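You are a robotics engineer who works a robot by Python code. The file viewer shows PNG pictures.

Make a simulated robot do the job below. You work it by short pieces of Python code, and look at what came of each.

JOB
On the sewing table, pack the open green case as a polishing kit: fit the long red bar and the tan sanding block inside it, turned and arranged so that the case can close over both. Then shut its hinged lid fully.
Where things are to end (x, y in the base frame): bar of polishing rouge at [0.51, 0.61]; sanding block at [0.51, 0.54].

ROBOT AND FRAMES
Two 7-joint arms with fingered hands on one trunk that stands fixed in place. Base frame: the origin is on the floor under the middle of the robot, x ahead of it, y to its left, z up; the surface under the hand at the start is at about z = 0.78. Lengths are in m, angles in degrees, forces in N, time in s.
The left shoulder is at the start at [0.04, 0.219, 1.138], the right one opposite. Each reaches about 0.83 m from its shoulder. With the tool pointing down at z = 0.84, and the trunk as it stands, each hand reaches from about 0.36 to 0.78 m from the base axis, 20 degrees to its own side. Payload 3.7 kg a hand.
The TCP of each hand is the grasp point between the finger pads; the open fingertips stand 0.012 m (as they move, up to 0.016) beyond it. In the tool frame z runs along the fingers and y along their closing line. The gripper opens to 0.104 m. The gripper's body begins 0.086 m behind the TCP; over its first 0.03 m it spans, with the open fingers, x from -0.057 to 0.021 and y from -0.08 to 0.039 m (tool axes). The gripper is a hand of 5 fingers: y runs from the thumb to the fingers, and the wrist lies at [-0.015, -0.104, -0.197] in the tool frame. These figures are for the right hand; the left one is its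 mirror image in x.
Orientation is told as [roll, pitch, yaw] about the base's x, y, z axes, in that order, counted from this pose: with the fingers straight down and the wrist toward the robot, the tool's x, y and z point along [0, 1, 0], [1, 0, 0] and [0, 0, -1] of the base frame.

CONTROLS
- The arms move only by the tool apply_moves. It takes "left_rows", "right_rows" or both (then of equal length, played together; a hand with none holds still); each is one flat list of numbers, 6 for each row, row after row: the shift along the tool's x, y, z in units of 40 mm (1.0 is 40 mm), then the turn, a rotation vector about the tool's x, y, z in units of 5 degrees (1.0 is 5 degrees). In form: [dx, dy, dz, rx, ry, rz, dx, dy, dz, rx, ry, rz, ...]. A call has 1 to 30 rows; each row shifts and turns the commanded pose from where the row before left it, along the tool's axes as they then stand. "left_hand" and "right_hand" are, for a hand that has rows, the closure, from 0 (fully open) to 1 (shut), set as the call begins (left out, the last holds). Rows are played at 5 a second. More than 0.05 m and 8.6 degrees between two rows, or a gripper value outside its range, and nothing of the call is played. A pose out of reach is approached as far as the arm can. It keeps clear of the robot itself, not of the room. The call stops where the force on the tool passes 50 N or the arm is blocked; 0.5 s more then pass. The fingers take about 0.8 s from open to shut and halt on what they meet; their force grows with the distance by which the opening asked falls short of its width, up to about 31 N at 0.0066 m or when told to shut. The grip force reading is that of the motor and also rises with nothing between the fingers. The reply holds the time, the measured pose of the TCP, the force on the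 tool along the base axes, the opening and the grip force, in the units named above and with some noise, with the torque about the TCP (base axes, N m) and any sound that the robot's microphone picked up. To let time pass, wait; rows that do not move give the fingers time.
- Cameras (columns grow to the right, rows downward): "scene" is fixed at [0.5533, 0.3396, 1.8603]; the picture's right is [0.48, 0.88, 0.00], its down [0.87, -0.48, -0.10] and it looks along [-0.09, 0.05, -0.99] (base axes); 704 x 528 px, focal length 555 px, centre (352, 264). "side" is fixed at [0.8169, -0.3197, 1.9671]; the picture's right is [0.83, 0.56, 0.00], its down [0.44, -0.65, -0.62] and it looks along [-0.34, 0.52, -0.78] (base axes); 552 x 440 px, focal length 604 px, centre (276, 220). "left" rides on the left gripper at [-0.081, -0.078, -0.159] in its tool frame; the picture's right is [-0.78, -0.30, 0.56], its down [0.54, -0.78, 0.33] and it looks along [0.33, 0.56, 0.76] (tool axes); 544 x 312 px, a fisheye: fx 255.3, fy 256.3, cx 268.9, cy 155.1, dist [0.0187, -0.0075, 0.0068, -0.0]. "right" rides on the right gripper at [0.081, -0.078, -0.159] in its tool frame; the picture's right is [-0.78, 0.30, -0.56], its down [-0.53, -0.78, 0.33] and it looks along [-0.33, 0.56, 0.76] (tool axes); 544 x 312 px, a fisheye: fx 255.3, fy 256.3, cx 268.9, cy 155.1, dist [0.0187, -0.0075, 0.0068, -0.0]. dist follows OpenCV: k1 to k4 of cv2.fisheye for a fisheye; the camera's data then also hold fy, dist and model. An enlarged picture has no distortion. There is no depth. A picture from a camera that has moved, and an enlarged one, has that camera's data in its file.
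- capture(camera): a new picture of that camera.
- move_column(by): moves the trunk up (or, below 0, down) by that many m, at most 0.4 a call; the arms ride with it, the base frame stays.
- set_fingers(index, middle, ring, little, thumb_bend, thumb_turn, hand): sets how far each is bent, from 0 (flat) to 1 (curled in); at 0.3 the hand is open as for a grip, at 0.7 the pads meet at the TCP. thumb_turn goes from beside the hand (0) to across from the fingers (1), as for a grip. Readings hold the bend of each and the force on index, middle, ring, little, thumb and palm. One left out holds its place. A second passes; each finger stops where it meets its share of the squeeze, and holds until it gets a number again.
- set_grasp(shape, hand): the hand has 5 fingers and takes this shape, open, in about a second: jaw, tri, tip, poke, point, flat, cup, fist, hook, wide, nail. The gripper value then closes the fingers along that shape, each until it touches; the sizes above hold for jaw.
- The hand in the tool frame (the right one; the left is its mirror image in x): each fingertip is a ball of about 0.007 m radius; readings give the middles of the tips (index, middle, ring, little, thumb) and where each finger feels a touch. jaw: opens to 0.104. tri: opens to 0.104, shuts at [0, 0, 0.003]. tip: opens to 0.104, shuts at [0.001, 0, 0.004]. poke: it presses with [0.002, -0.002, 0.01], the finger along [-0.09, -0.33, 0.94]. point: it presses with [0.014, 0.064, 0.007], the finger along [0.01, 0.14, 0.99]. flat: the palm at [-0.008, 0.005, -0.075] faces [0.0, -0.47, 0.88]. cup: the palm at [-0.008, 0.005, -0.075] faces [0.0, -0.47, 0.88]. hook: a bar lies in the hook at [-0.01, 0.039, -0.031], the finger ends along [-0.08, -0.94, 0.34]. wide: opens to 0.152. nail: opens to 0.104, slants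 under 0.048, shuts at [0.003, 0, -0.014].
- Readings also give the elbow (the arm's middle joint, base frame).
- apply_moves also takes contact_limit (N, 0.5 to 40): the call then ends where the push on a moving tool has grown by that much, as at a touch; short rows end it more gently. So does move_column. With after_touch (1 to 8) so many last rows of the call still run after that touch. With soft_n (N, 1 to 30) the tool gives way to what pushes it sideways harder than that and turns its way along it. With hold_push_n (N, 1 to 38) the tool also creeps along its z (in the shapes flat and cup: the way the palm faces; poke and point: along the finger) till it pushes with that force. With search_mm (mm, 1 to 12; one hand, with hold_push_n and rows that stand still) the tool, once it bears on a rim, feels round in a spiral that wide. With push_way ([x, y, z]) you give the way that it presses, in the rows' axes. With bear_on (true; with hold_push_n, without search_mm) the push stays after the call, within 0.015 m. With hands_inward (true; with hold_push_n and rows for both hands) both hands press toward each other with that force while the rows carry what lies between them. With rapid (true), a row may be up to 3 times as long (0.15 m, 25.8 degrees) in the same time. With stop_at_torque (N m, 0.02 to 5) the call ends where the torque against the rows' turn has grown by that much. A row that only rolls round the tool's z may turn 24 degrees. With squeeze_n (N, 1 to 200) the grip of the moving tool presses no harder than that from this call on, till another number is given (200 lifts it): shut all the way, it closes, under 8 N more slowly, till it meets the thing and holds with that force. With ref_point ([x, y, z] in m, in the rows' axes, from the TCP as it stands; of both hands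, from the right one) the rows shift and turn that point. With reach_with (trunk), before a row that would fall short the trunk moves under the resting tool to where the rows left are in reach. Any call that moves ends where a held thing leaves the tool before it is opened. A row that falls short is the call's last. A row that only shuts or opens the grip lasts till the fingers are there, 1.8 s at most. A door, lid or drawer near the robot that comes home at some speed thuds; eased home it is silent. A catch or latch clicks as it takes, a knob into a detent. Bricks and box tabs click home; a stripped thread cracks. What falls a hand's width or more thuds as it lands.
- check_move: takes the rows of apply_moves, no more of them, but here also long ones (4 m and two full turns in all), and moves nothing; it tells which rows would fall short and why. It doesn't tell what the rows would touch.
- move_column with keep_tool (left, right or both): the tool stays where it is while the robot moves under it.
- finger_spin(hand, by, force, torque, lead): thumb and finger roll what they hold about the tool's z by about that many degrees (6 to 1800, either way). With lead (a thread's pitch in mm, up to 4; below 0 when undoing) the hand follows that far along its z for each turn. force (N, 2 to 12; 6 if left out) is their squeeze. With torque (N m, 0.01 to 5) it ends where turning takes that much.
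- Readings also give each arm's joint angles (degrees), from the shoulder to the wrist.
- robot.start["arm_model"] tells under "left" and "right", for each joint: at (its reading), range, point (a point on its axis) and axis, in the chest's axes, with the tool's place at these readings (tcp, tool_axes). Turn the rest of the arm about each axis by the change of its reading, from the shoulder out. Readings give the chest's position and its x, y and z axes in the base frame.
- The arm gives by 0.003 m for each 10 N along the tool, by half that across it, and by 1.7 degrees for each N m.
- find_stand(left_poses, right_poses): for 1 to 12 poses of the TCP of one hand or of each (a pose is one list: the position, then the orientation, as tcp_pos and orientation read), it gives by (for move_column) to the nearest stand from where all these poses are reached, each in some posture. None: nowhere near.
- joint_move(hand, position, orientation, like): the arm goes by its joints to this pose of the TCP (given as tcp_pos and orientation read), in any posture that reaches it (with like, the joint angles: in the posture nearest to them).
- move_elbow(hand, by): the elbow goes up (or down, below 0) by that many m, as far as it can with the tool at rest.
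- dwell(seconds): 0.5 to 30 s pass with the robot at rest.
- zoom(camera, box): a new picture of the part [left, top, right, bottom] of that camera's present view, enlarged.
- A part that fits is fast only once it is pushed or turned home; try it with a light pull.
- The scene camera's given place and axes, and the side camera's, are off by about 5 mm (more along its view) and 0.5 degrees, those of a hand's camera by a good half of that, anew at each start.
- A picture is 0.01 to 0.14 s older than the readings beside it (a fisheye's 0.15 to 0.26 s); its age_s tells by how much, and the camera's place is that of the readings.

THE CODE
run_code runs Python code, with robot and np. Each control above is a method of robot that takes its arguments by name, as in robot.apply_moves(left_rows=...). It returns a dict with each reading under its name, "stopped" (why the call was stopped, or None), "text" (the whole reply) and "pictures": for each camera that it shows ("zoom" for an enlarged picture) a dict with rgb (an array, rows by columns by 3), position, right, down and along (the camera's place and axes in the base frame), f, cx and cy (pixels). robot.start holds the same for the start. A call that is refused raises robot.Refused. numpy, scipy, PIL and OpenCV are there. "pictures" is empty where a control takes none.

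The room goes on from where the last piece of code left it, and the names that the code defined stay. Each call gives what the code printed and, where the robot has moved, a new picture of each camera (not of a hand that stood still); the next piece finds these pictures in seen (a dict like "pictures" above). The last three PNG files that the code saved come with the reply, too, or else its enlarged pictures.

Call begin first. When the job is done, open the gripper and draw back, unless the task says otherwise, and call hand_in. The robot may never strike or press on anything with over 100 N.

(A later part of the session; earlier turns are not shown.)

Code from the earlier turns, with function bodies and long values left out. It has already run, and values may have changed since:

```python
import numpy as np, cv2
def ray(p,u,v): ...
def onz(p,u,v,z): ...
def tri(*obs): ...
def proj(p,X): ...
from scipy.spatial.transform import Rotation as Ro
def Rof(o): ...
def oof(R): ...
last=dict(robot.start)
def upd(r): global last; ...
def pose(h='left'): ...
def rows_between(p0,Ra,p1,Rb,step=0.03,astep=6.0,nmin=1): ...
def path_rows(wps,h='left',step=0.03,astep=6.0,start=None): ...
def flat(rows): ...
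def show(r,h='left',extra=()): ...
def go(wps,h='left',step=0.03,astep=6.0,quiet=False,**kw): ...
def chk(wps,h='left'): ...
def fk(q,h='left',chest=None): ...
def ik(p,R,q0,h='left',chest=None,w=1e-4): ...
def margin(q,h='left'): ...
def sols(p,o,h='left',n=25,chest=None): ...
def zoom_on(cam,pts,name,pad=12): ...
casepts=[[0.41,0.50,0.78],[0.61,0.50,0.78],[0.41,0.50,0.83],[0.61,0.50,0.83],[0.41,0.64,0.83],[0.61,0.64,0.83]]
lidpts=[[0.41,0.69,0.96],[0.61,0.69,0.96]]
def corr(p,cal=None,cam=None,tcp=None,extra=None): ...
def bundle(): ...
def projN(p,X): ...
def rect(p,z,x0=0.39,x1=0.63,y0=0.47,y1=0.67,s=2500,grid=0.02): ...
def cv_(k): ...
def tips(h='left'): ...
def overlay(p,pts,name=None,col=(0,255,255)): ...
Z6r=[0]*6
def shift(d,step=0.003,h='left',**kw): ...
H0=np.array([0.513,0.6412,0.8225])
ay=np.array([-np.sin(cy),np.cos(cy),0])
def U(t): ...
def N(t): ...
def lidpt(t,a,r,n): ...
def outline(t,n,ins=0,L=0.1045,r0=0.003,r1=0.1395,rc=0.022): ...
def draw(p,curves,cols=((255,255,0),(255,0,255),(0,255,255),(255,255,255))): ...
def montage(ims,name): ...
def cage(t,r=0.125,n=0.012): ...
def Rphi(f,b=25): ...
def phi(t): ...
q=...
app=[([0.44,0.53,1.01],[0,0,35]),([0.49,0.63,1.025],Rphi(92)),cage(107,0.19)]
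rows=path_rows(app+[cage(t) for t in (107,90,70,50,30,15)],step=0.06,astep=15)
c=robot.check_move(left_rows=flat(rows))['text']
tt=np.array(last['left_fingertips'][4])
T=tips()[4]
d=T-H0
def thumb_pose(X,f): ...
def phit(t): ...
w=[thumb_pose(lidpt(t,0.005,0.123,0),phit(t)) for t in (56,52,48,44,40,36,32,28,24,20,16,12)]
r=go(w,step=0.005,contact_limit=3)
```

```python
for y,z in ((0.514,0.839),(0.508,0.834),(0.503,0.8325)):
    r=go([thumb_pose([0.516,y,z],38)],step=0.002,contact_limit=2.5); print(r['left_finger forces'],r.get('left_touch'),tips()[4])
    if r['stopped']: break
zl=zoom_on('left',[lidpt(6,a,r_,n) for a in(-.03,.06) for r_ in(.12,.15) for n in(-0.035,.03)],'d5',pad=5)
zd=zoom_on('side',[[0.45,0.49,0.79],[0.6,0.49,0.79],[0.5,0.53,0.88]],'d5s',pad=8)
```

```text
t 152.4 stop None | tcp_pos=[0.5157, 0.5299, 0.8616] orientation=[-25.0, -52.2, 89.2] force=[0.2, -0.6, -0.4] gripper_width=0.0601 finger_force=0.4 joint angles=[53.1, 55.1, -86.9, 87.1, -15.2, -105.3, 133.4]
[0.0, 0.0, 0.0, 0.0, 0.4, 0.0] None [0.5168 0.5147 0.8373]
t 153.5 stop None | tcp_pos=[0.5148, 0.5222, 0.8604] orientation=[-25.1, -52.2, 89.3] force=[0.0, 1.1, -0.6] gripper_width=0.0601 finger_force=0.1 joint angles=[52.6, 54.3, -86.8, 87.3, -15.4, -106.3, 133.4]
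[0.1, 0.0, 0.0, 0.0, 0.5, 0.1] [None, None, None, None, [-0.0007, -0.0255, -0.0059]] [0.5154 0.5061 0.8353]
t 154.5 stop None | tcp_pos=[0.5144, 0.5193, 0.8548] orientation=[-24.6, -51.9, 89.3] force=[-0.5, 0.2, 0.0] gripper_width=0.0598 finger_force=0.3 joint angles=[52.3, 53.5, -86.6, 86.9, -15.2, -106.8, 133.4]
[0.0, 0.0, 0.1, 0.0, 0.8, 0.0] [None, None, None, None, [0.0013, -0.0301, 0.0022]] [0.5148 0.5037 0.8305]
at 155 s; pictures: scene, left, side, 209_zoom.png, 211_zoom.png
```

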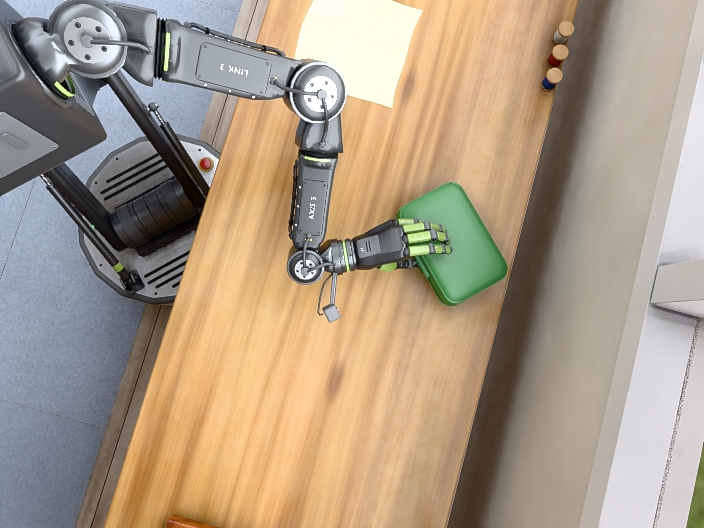

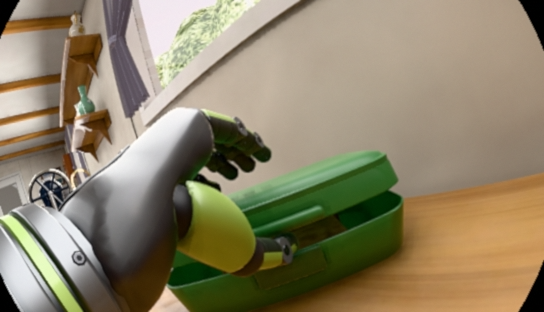

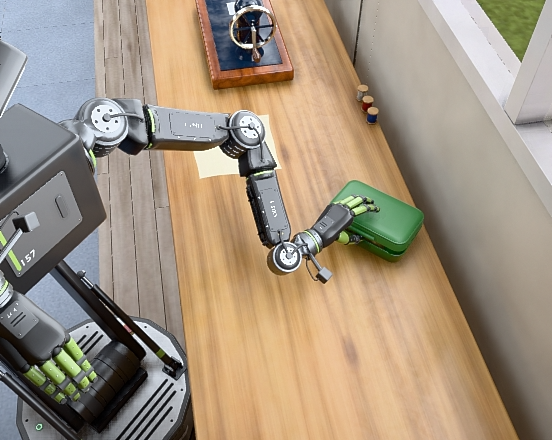

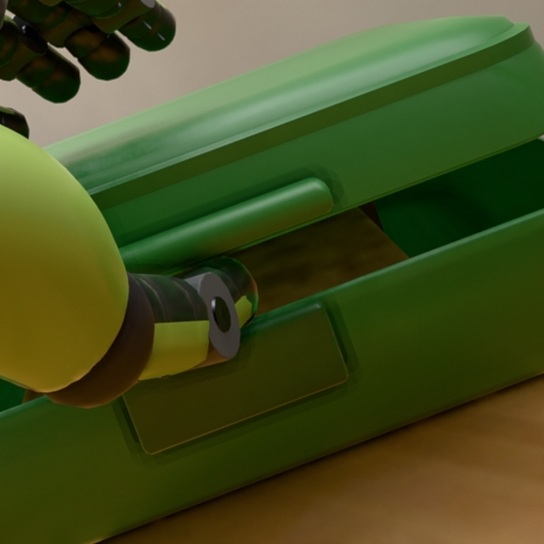

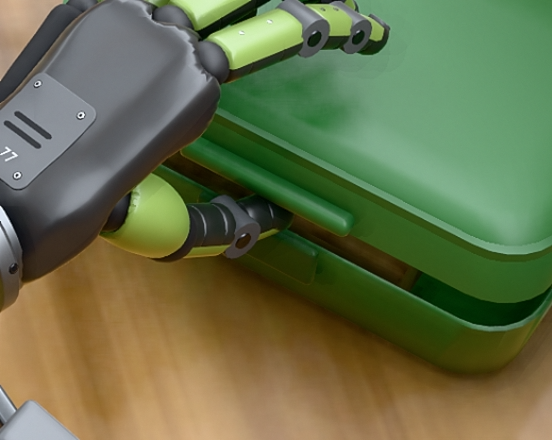

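```python
p,R=pose()
r=go([(p+[0,-0.006,0.0003],None),(p+[0,-0.011,-0.0015],None),(p+[0,-0.015,-0.005],None),(p+[0,-0.020,-0.007],None)],step=0.0008,contact_limit=3); print(r['text']); print(tips()[4])
r=shift([0,-0.015,0.005],step=0.004)
zl=zoom_on('left',[lidpt(0,a,r_,n) for a in(-.03,.1) for r_ in(.12,.15) for n in(-0.035,.03)],'d6',pad=5)
zd=zoom_on('side',casepts,'d6s',pad=12)
```

```text
t 160.6 stop None | tcp_pos=[0.5152, 0.4988, 0.8503] orientation=[-24.6, -51.9, 89.3] force=[-0.6, 0.4, -0.5] gripper_width=0.0603 finger_force=0.1 joint angles=[51.6, 51.0, -86.3, 86.8, -15.9, -109.2, 133.0]
  !! heard: click
time_s: 160.6
left_tcp_pos: [0.5152, 0.4988, 0.8503]
left_orientation: [-24.6, -51.9, 89.3]
left_force: [-0.6, 0.4, -0.5]
left_moment: [-0.02, -0.01, 0.03]
left_gripper_width: 0.0603
left_finger_force: 0.1
left_shape: fingers
left_bend: [0.4, 0.4, 0.4, 0.53, 0.49, 1.0]
left_finger forces: [0.1, 0.0, 0.0, 0.0, 0.1, 0.0]
left_fingertips: [[-0.0056, 0.0462, 0.0035], [0.0113, 0.0458, 0.0035], [0.0274, 0.0464, 0.0002], [0.039, 0.0309, -0.012], [0.0006, -0.0288, 0.0027]]
left_joint angles: [51.6, 51.0, -86.3, 86.8, -15.9, -109.2, 133.0]
left_elbow: [0.2117, 0.4529, 1.0183]
right_tcp_pos: [0.3415, -0.1695, 1.1516]
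right_orientation: [-0.1, 0.1, 0.0]
right_force: [0.0, -0.1, 0.2]
right_moment: [0.02, 0.0, 0.0]
right_gripper_width: 0.1037
right_finger_force: 0.1
right_shape: jaw
right_bend: [0.3, 0.3, 0.3, 0.3, 0.3, 0.97]
right_finger forces: [0.0, 0.0, 0.0, 0.0, 0.0, 0.1]
right_fingertips: [[0.0062, 0.0587, 0.0027], [-0.011, 0.0588, 0.0037], [-0.0283, 0.0587, 0.0001], [-0.0438, 0.0564, -0.0195], [0.0001, -0.0595, 0.0025]]
right_joint angles: [139.3, 54.9, -93.9, 132.9, -80.6, 89.8, -102.3]
right_elbow: [0.1696, -0.4666, 1.2981]
left joints allow a turn about the tool's z of: [330.0, -290.0]
trunk travel left (down, up): [-0.384, 0.087]
chest position: [0.0018, 0.0009, 1.1477]
chest axes: [[1.0, 0.0, -0.0013], [0.0, 1.0, -0.0004], [0.0013, 0.0004, 1.0]]
heard: click
[0.5156 0.4832 0.826 ]
t 162.4 stop None | tcp_pos=[0.5149, 0.4836, 0.8548] orientation=[-24.6, -51.9, 89.3] force=[-0.5, 0.0, -0.1] gripper_width=0.0603 finger_force=0.1 joint angles=[51.8, 50.0, -85.9, 88.2, -16.2, -111.3, 131.7]
at 162 s; pictures: scene, left, side, 216_zoom.png, 218_zoom.png
```

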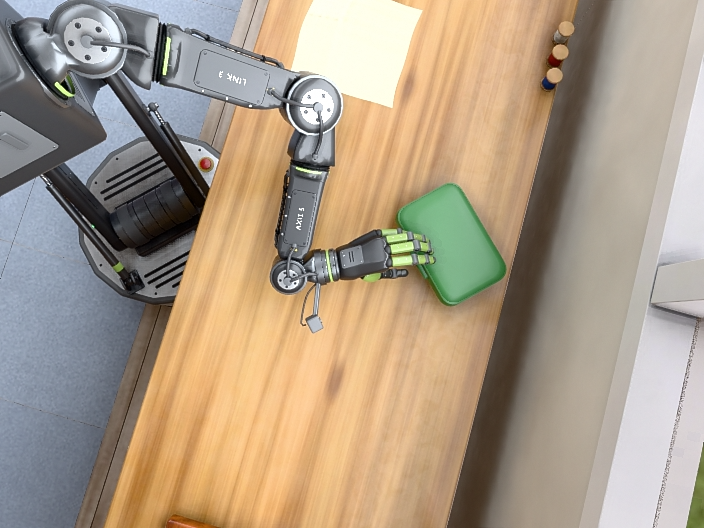

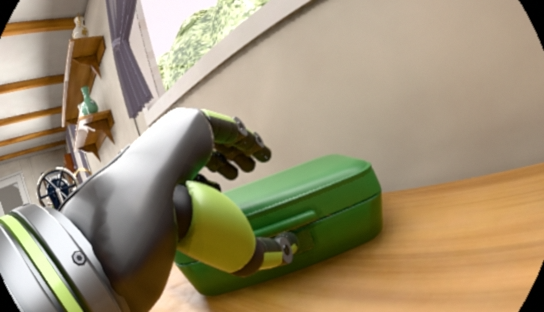

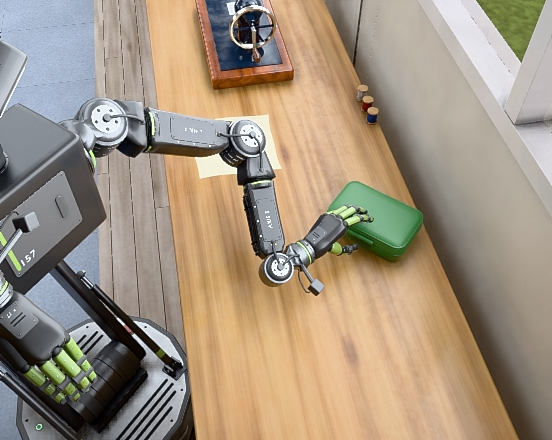

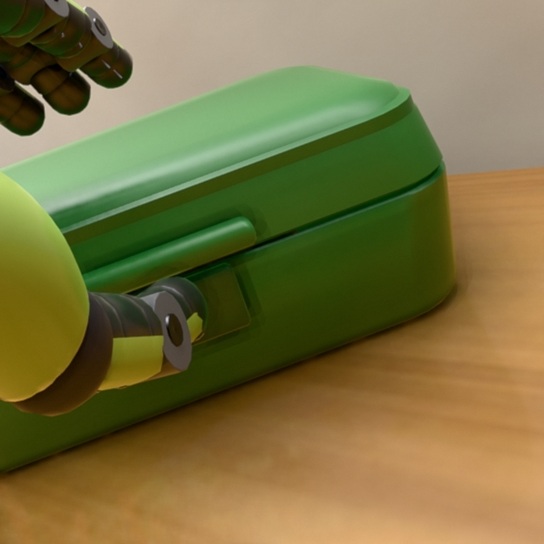

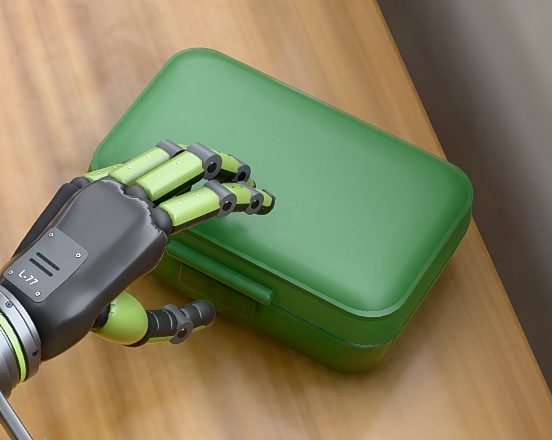

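```python
w=[([0.515,0.483,0.885],None),([0.512,0.515,0.91],[0,0,45])]
print(robot.check_move(left_rows=flat(path_rows(w+[([0.512,0.525,0.85],None)],step=0.05,astep=15)))['text'])
r=go(w,step=0.012,astep=5)
r=upd(robot.set_grasp(shape='poke',hand='left')); show(r,extra=('fingertips',))
r=go([([0.513,0.526,0.875],[0,0,45])],step=0.008,contact_limit=3)
r=shift([0,0,-0.028],step=0.002,contact_limit=2.5); print(r['left_finger forces'],r.get('left_touch'),tips()[0])
zl=zoom_on('left',casepts,'d7',pad=10)
```

```text
every row is in reach
left fingertips at the last pose, as now bent (base frame): [[0.549, 0.553, 0.845], [0.537, 0.565, 0.845], [0.526, 0.577, 0.848], [0.507, 0.575, 0.861], [0.492, 0.504, 0.847]]
t 166.2 stop None | tcp_pos=[0.5117, 0.5159, 0.909] orientation=[-0.3, 0.4, 45.4] force=[-0.4, -0.4, -0.5] gripper_width=0.0603 finger_force=0.0 joint angles=[68.0, 74.0, -68.6, 92.1, 50.7, -73.9, 67.1]
t 167.8 stop None | tcp_pos=[0.5115, 0.5157, 0.9088] orientation=[-0.3, 0.2, 45.3] force=[0.0, 0.4, 0.4] gripper_width=0.0 finger_force=0.0 joint angles=[68.0, 74.0, -68.6, 92.2, 50.6, -73.9, 67.3] fingertips=[[-0.0014, 0.0069, 0.0048], [0.0091, -0.0035, -0.0417], [0.0248, -0.0068, -0.05], [0.0387, -0.0077, -0.0544], [-0.0107, 0.0026, -0.0392]]
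t 170.3 stop None | tcp_pos=[0.5131, 0.5243, 0.8757] orientation=[0.3, 0.0, 44.8] force=[-0.5, 0.5, -0.6] gripper_width=0.0 finger_force=0.0 joint angles=[64.3, 73.3, -69.8, 89.4, 48.8, -68.9, 67.6]
t 172.4 stop stopped in row 8 (left hand): the force on the tool changed by as much as was asked; the commanded pose now lies on the row's line, as far along as the tool got | tcp_pos=[0.5138, 0.5254, 0.866] orientation=[0.3, 0.0, 44.8] force=[-0.6, -1.1, 2.1] gripper_width=0.0 finger_force=0.2 joint angles=[68.8, 73.4, -76.3, 88.9, 49.6, -67.0, 69.0]
[1.7, 0.0, 0.0, 0.0, 0.0, 0.0] [[-0.0053, 0.0031, 0.0109], None, None, None, None] [0.5146 0.5241 0.863 ]
at 172 s; pictures: scene, left, side, 226_zoom.png
```

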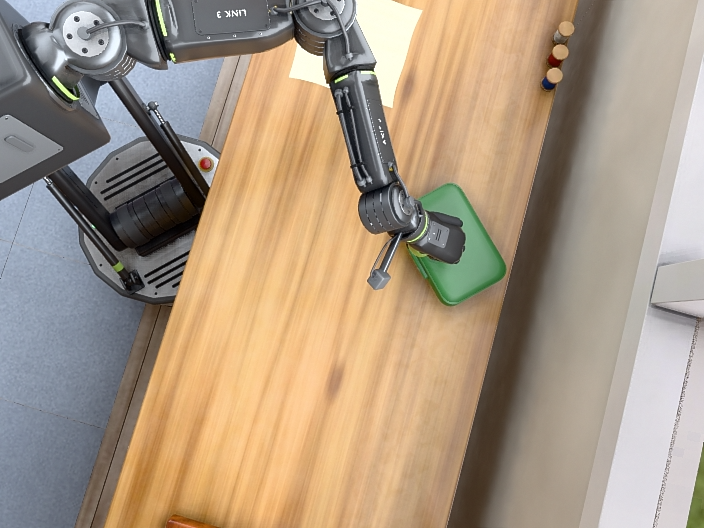

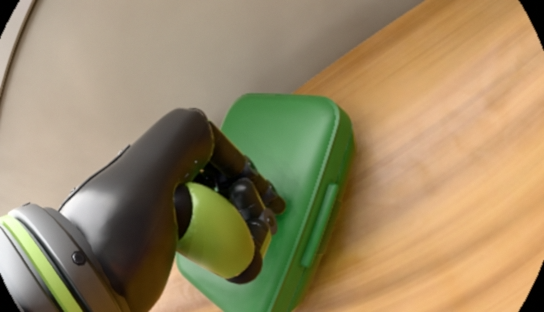

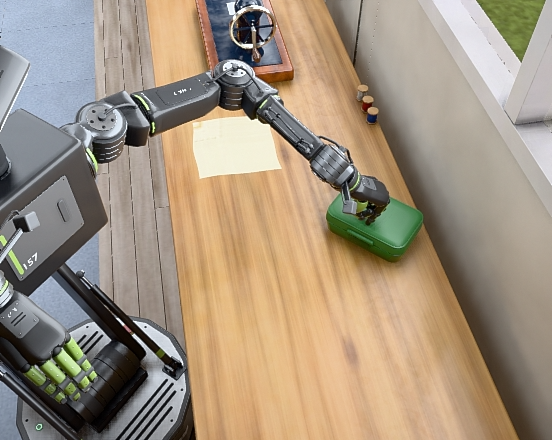

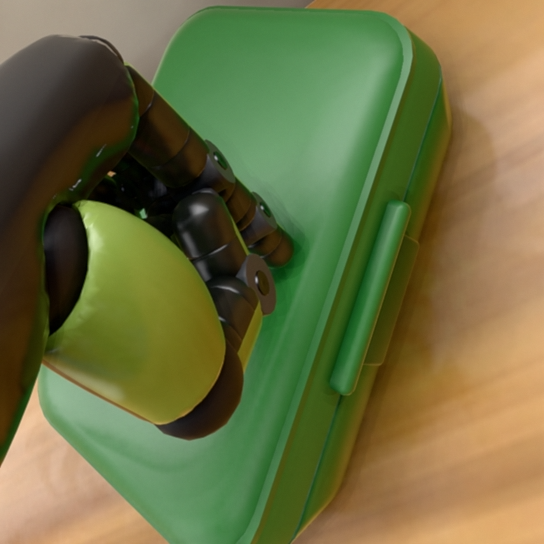

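```python
r=shift([0,0,-0.005],step=0.0008,contact_limit=6); print(r['left_finger forces'],r.get('left_touch'),tips()[0])
r=upd(robot.dwell(seconds=0.6)); show(r,extra=('finger forces',))
zl2=zoom_on('left',casepts,'d8',pad=10)
zd1=zoom_on('side',[[0.47,0.49,0.79],[0.62,0.49,0.79],[0.62,0.64,0.85],[0.5,0.53,0.86]],'d8s',pad=3)
r=shift([0,0,0.02],step=0.004)
zd2=zoom_on('side',[[0.47,0.49,0.79],[0.62,0.49,0.79],[0.62,0.64,0.85],[0.5,0.53,0.86]],'d9s',pad=3)
```

```text
t 174.4 stop stopped in row 7 (left hand): the force on the tool changed by as much as was asked; the commanded pose now lies on the row's line, as far along as the tool got | tcp_pos=[0.5136, 0.5263, 0.8657] orientation=[0.1, -0.3, 44.7] force=[0.3, -0.3, 2.1] gripper_width=0.0 finger_force=0.2 joint angles=[68.5, 73.8, -76.1, 89.5, 49.2, -66.8, 69.5]
[1.5, 0.1, 0.0, 0.0, 0.0, 0.1] [[-0.0049, 0.0051, 0.0115], None, None, None, None] [0.5159 0.5255 0.8633]
t 175.1 stop None | tcp_pos=[0.5137, 0.5265, 0.8656] orientation=[0.2, -0.2, 44.7] force=[-0.2, 0.1, 1.0] gripper_width=0.0 finger_force=0.0 joint angles=[68.5, 73.7, -76.1, 89.3, 49.2, -66.8, 69.4] finger forces=[1.5, 0.1, 0.0, 0.0, 0.0, 0.1]
t 176.4 stop None | tcp_pos=[0.5138, 0.5252, 0.8842] orientation=[0.1, -0.2, 44.7] force=[0.6, -0.2, 0.1] gripper_width=0.0 finger_force=0.0 joint angles=[70.2, 74.1, -74.8, 90.1, 50.4, -69.4, 67.7]
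at 176 s; pictures: scene, left, side, 231_zoom.png, 233_zoom.png, 236_zoom.png
```

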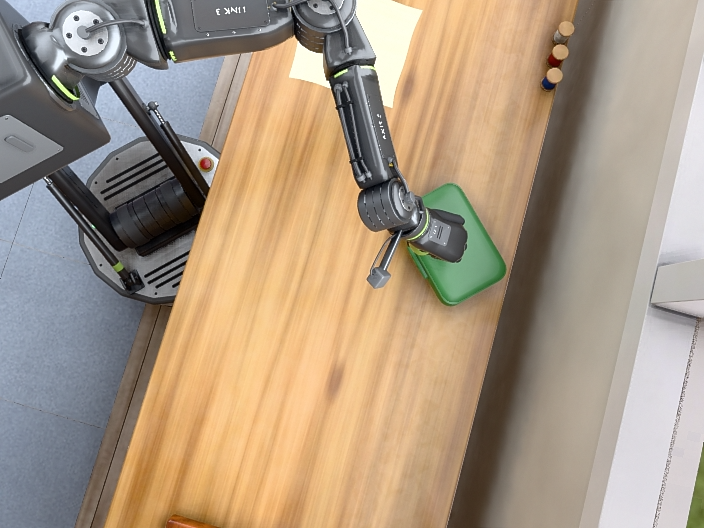

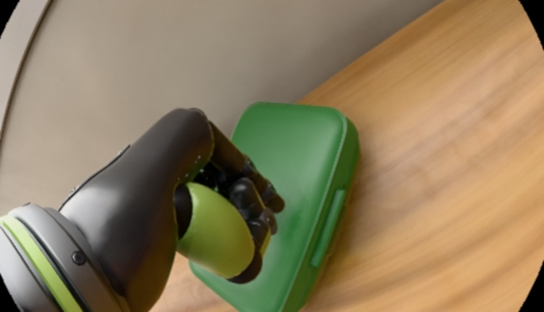

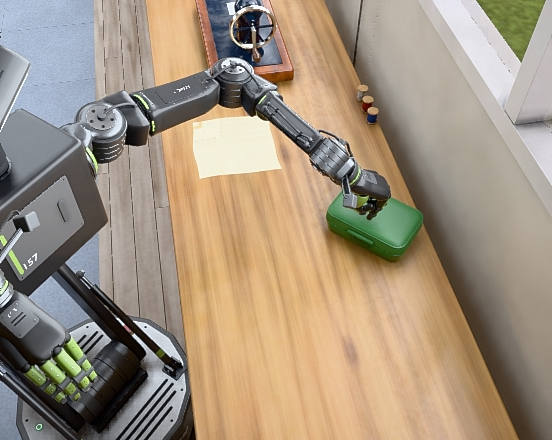

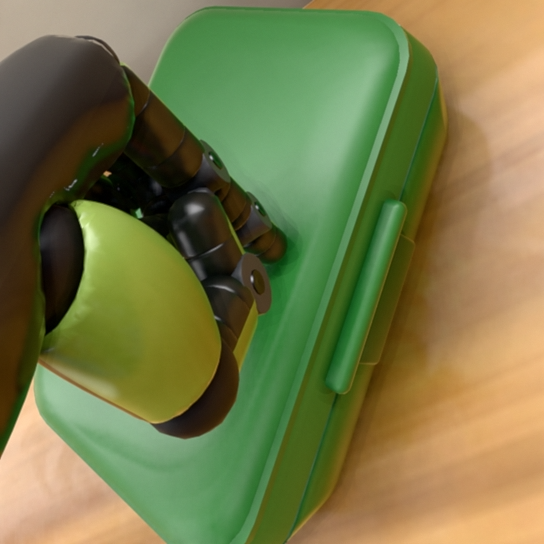

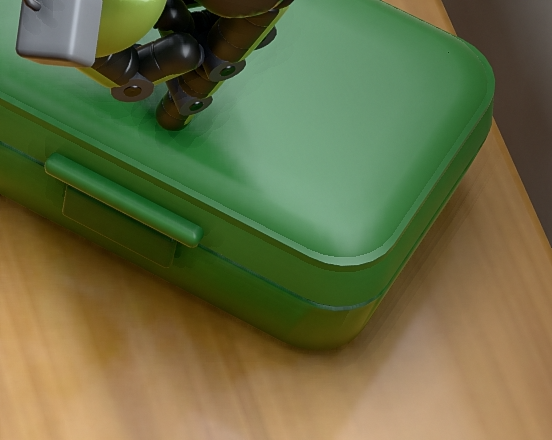

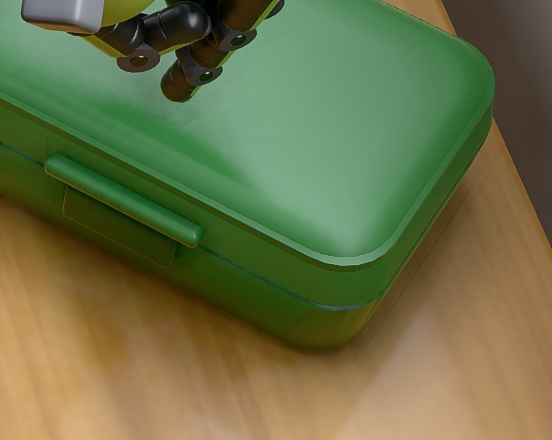

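```python
r=go([([0.50,0.51,0.94],[0,0,40]),([0.42,0.42,1.02],[0,0,15])],step=0.02)
r=upd(robot.set_grasp(shape='jaw',hand='left'))
r=upd(robot.apply_moves(left_rows=Z6r*3,left_hand=0.0,squeeze_n=200))
r=go([([0.40,0.40,1.08],[0,0,15])],step=0.02)
r=upd(robot.dwell(seconds=2)); show(r)
zs=zoom_on('scene',casepts,'ft',pad=14); zd=zoom_on('side',casepts,'fs',pad=14); zl=zoom_on('left',casepts,'fl',pad=12)
cur=[outline(0,-0.002)]
montage([draw(corr(zs),cur),zd['rgb'],zl['rgb']],'final.png')
a=robot.start['pictures']['side']['rgb']; b=robot.capture(camera='side')['pictures']['side']['rgb']
montage([a,b],'cmp.png')
```

```text
t 179.6 stop None | tcp_pos=[0.4195, 0.4199, 1.0202] orientation=[0.2, 0.1, 15.5] force=[1.2, -0.1, -0.3] gripper_width=0.0 finger_force=0.0 joint angles=[79.8, 88.9, -62.6, 119.6, 71.7, -79.3, 46.1]
t 182.6 stop None | tcp_pos=[0.4012, 0.4009, 1.0798] orientation=[0.3, 0.2, 15.1] force=[0.2, -0.3, -0.7] gripper_width=0.1029 finger_force=0.1 joint angles=[86.0, 85.7, -55.3, 120.6, 77.5, -92.0, 46.1]
t 184.6 stop None | tcp_pos=[0.4013, 0.4008, 1.0797] orientation=[0.2, 0.2, 15.1] force=[-0.3, 0.1, -0.2] gripper_width=0.1029 finger_force=0.1 joint angles=[86.0, 85.7, -55.3, 120.6, 77.5, -92.0, 46.2]
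at 185 s; pictures: scene, left, side, final.png, cmp.png
```

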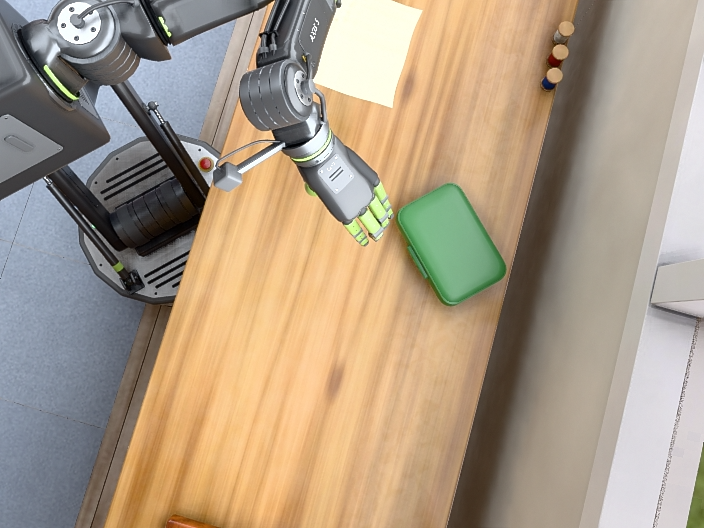

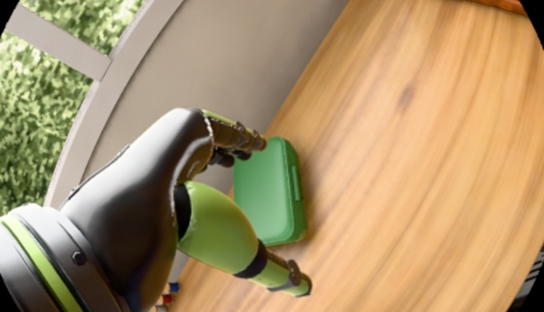

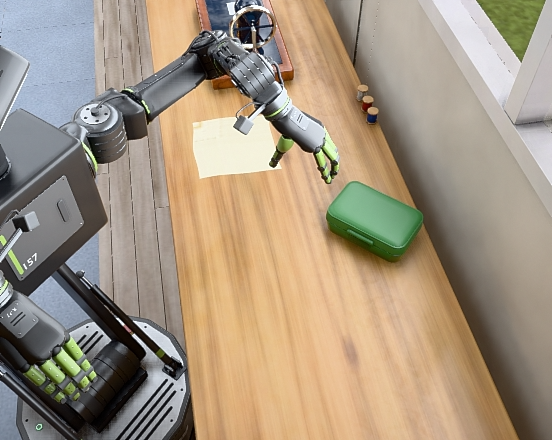

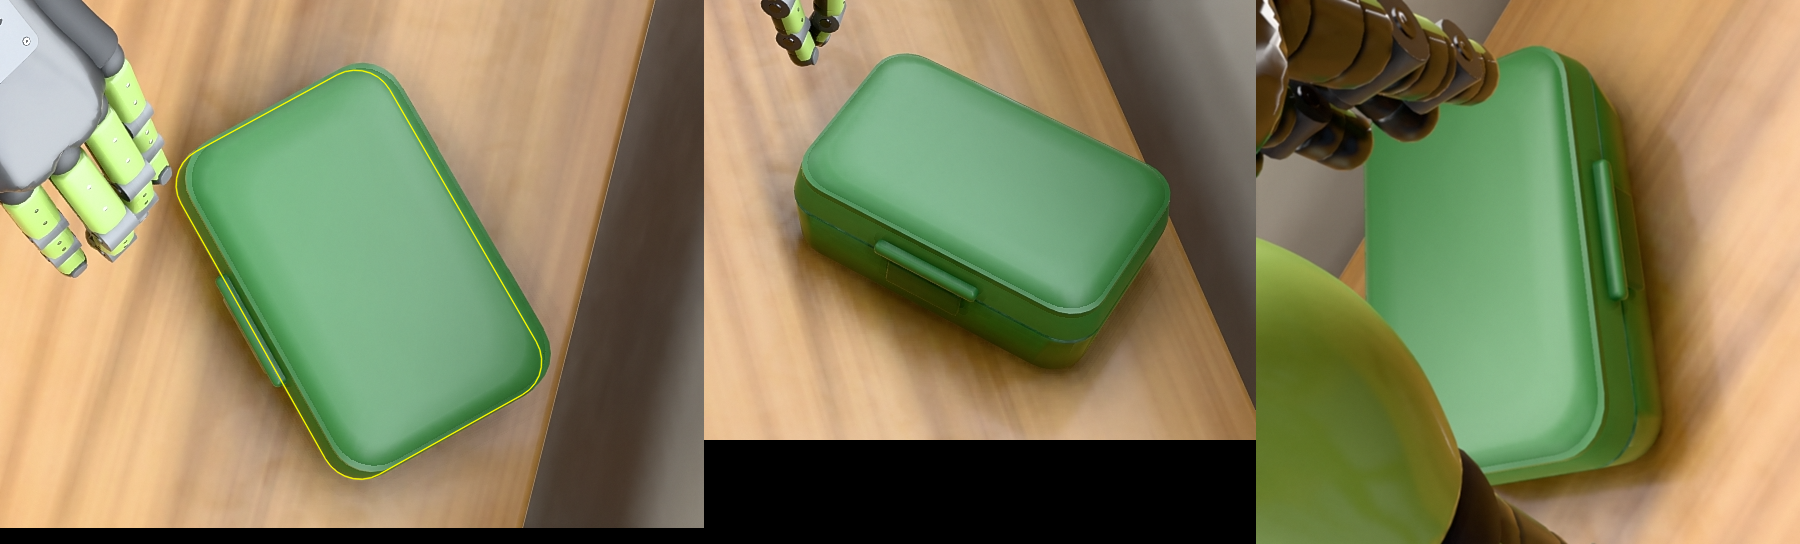

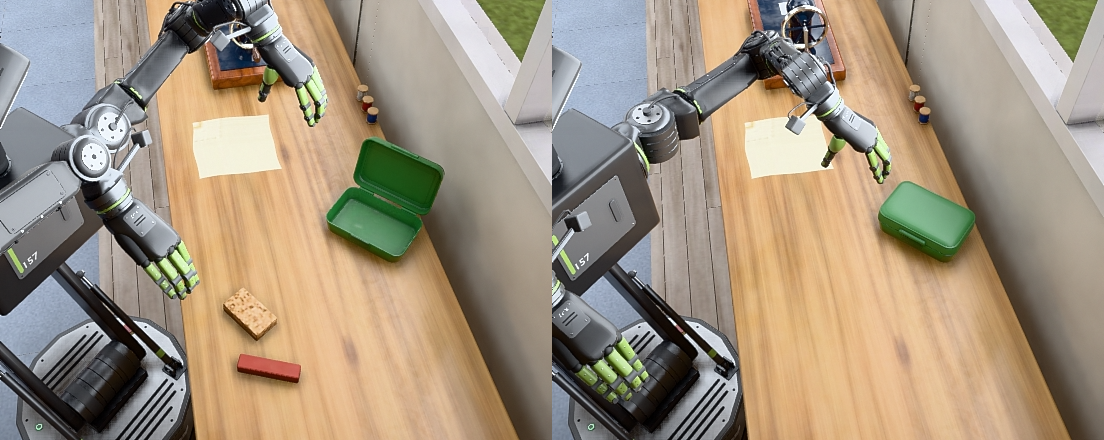

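Request:
hand_in()

```text
Handed in.
```

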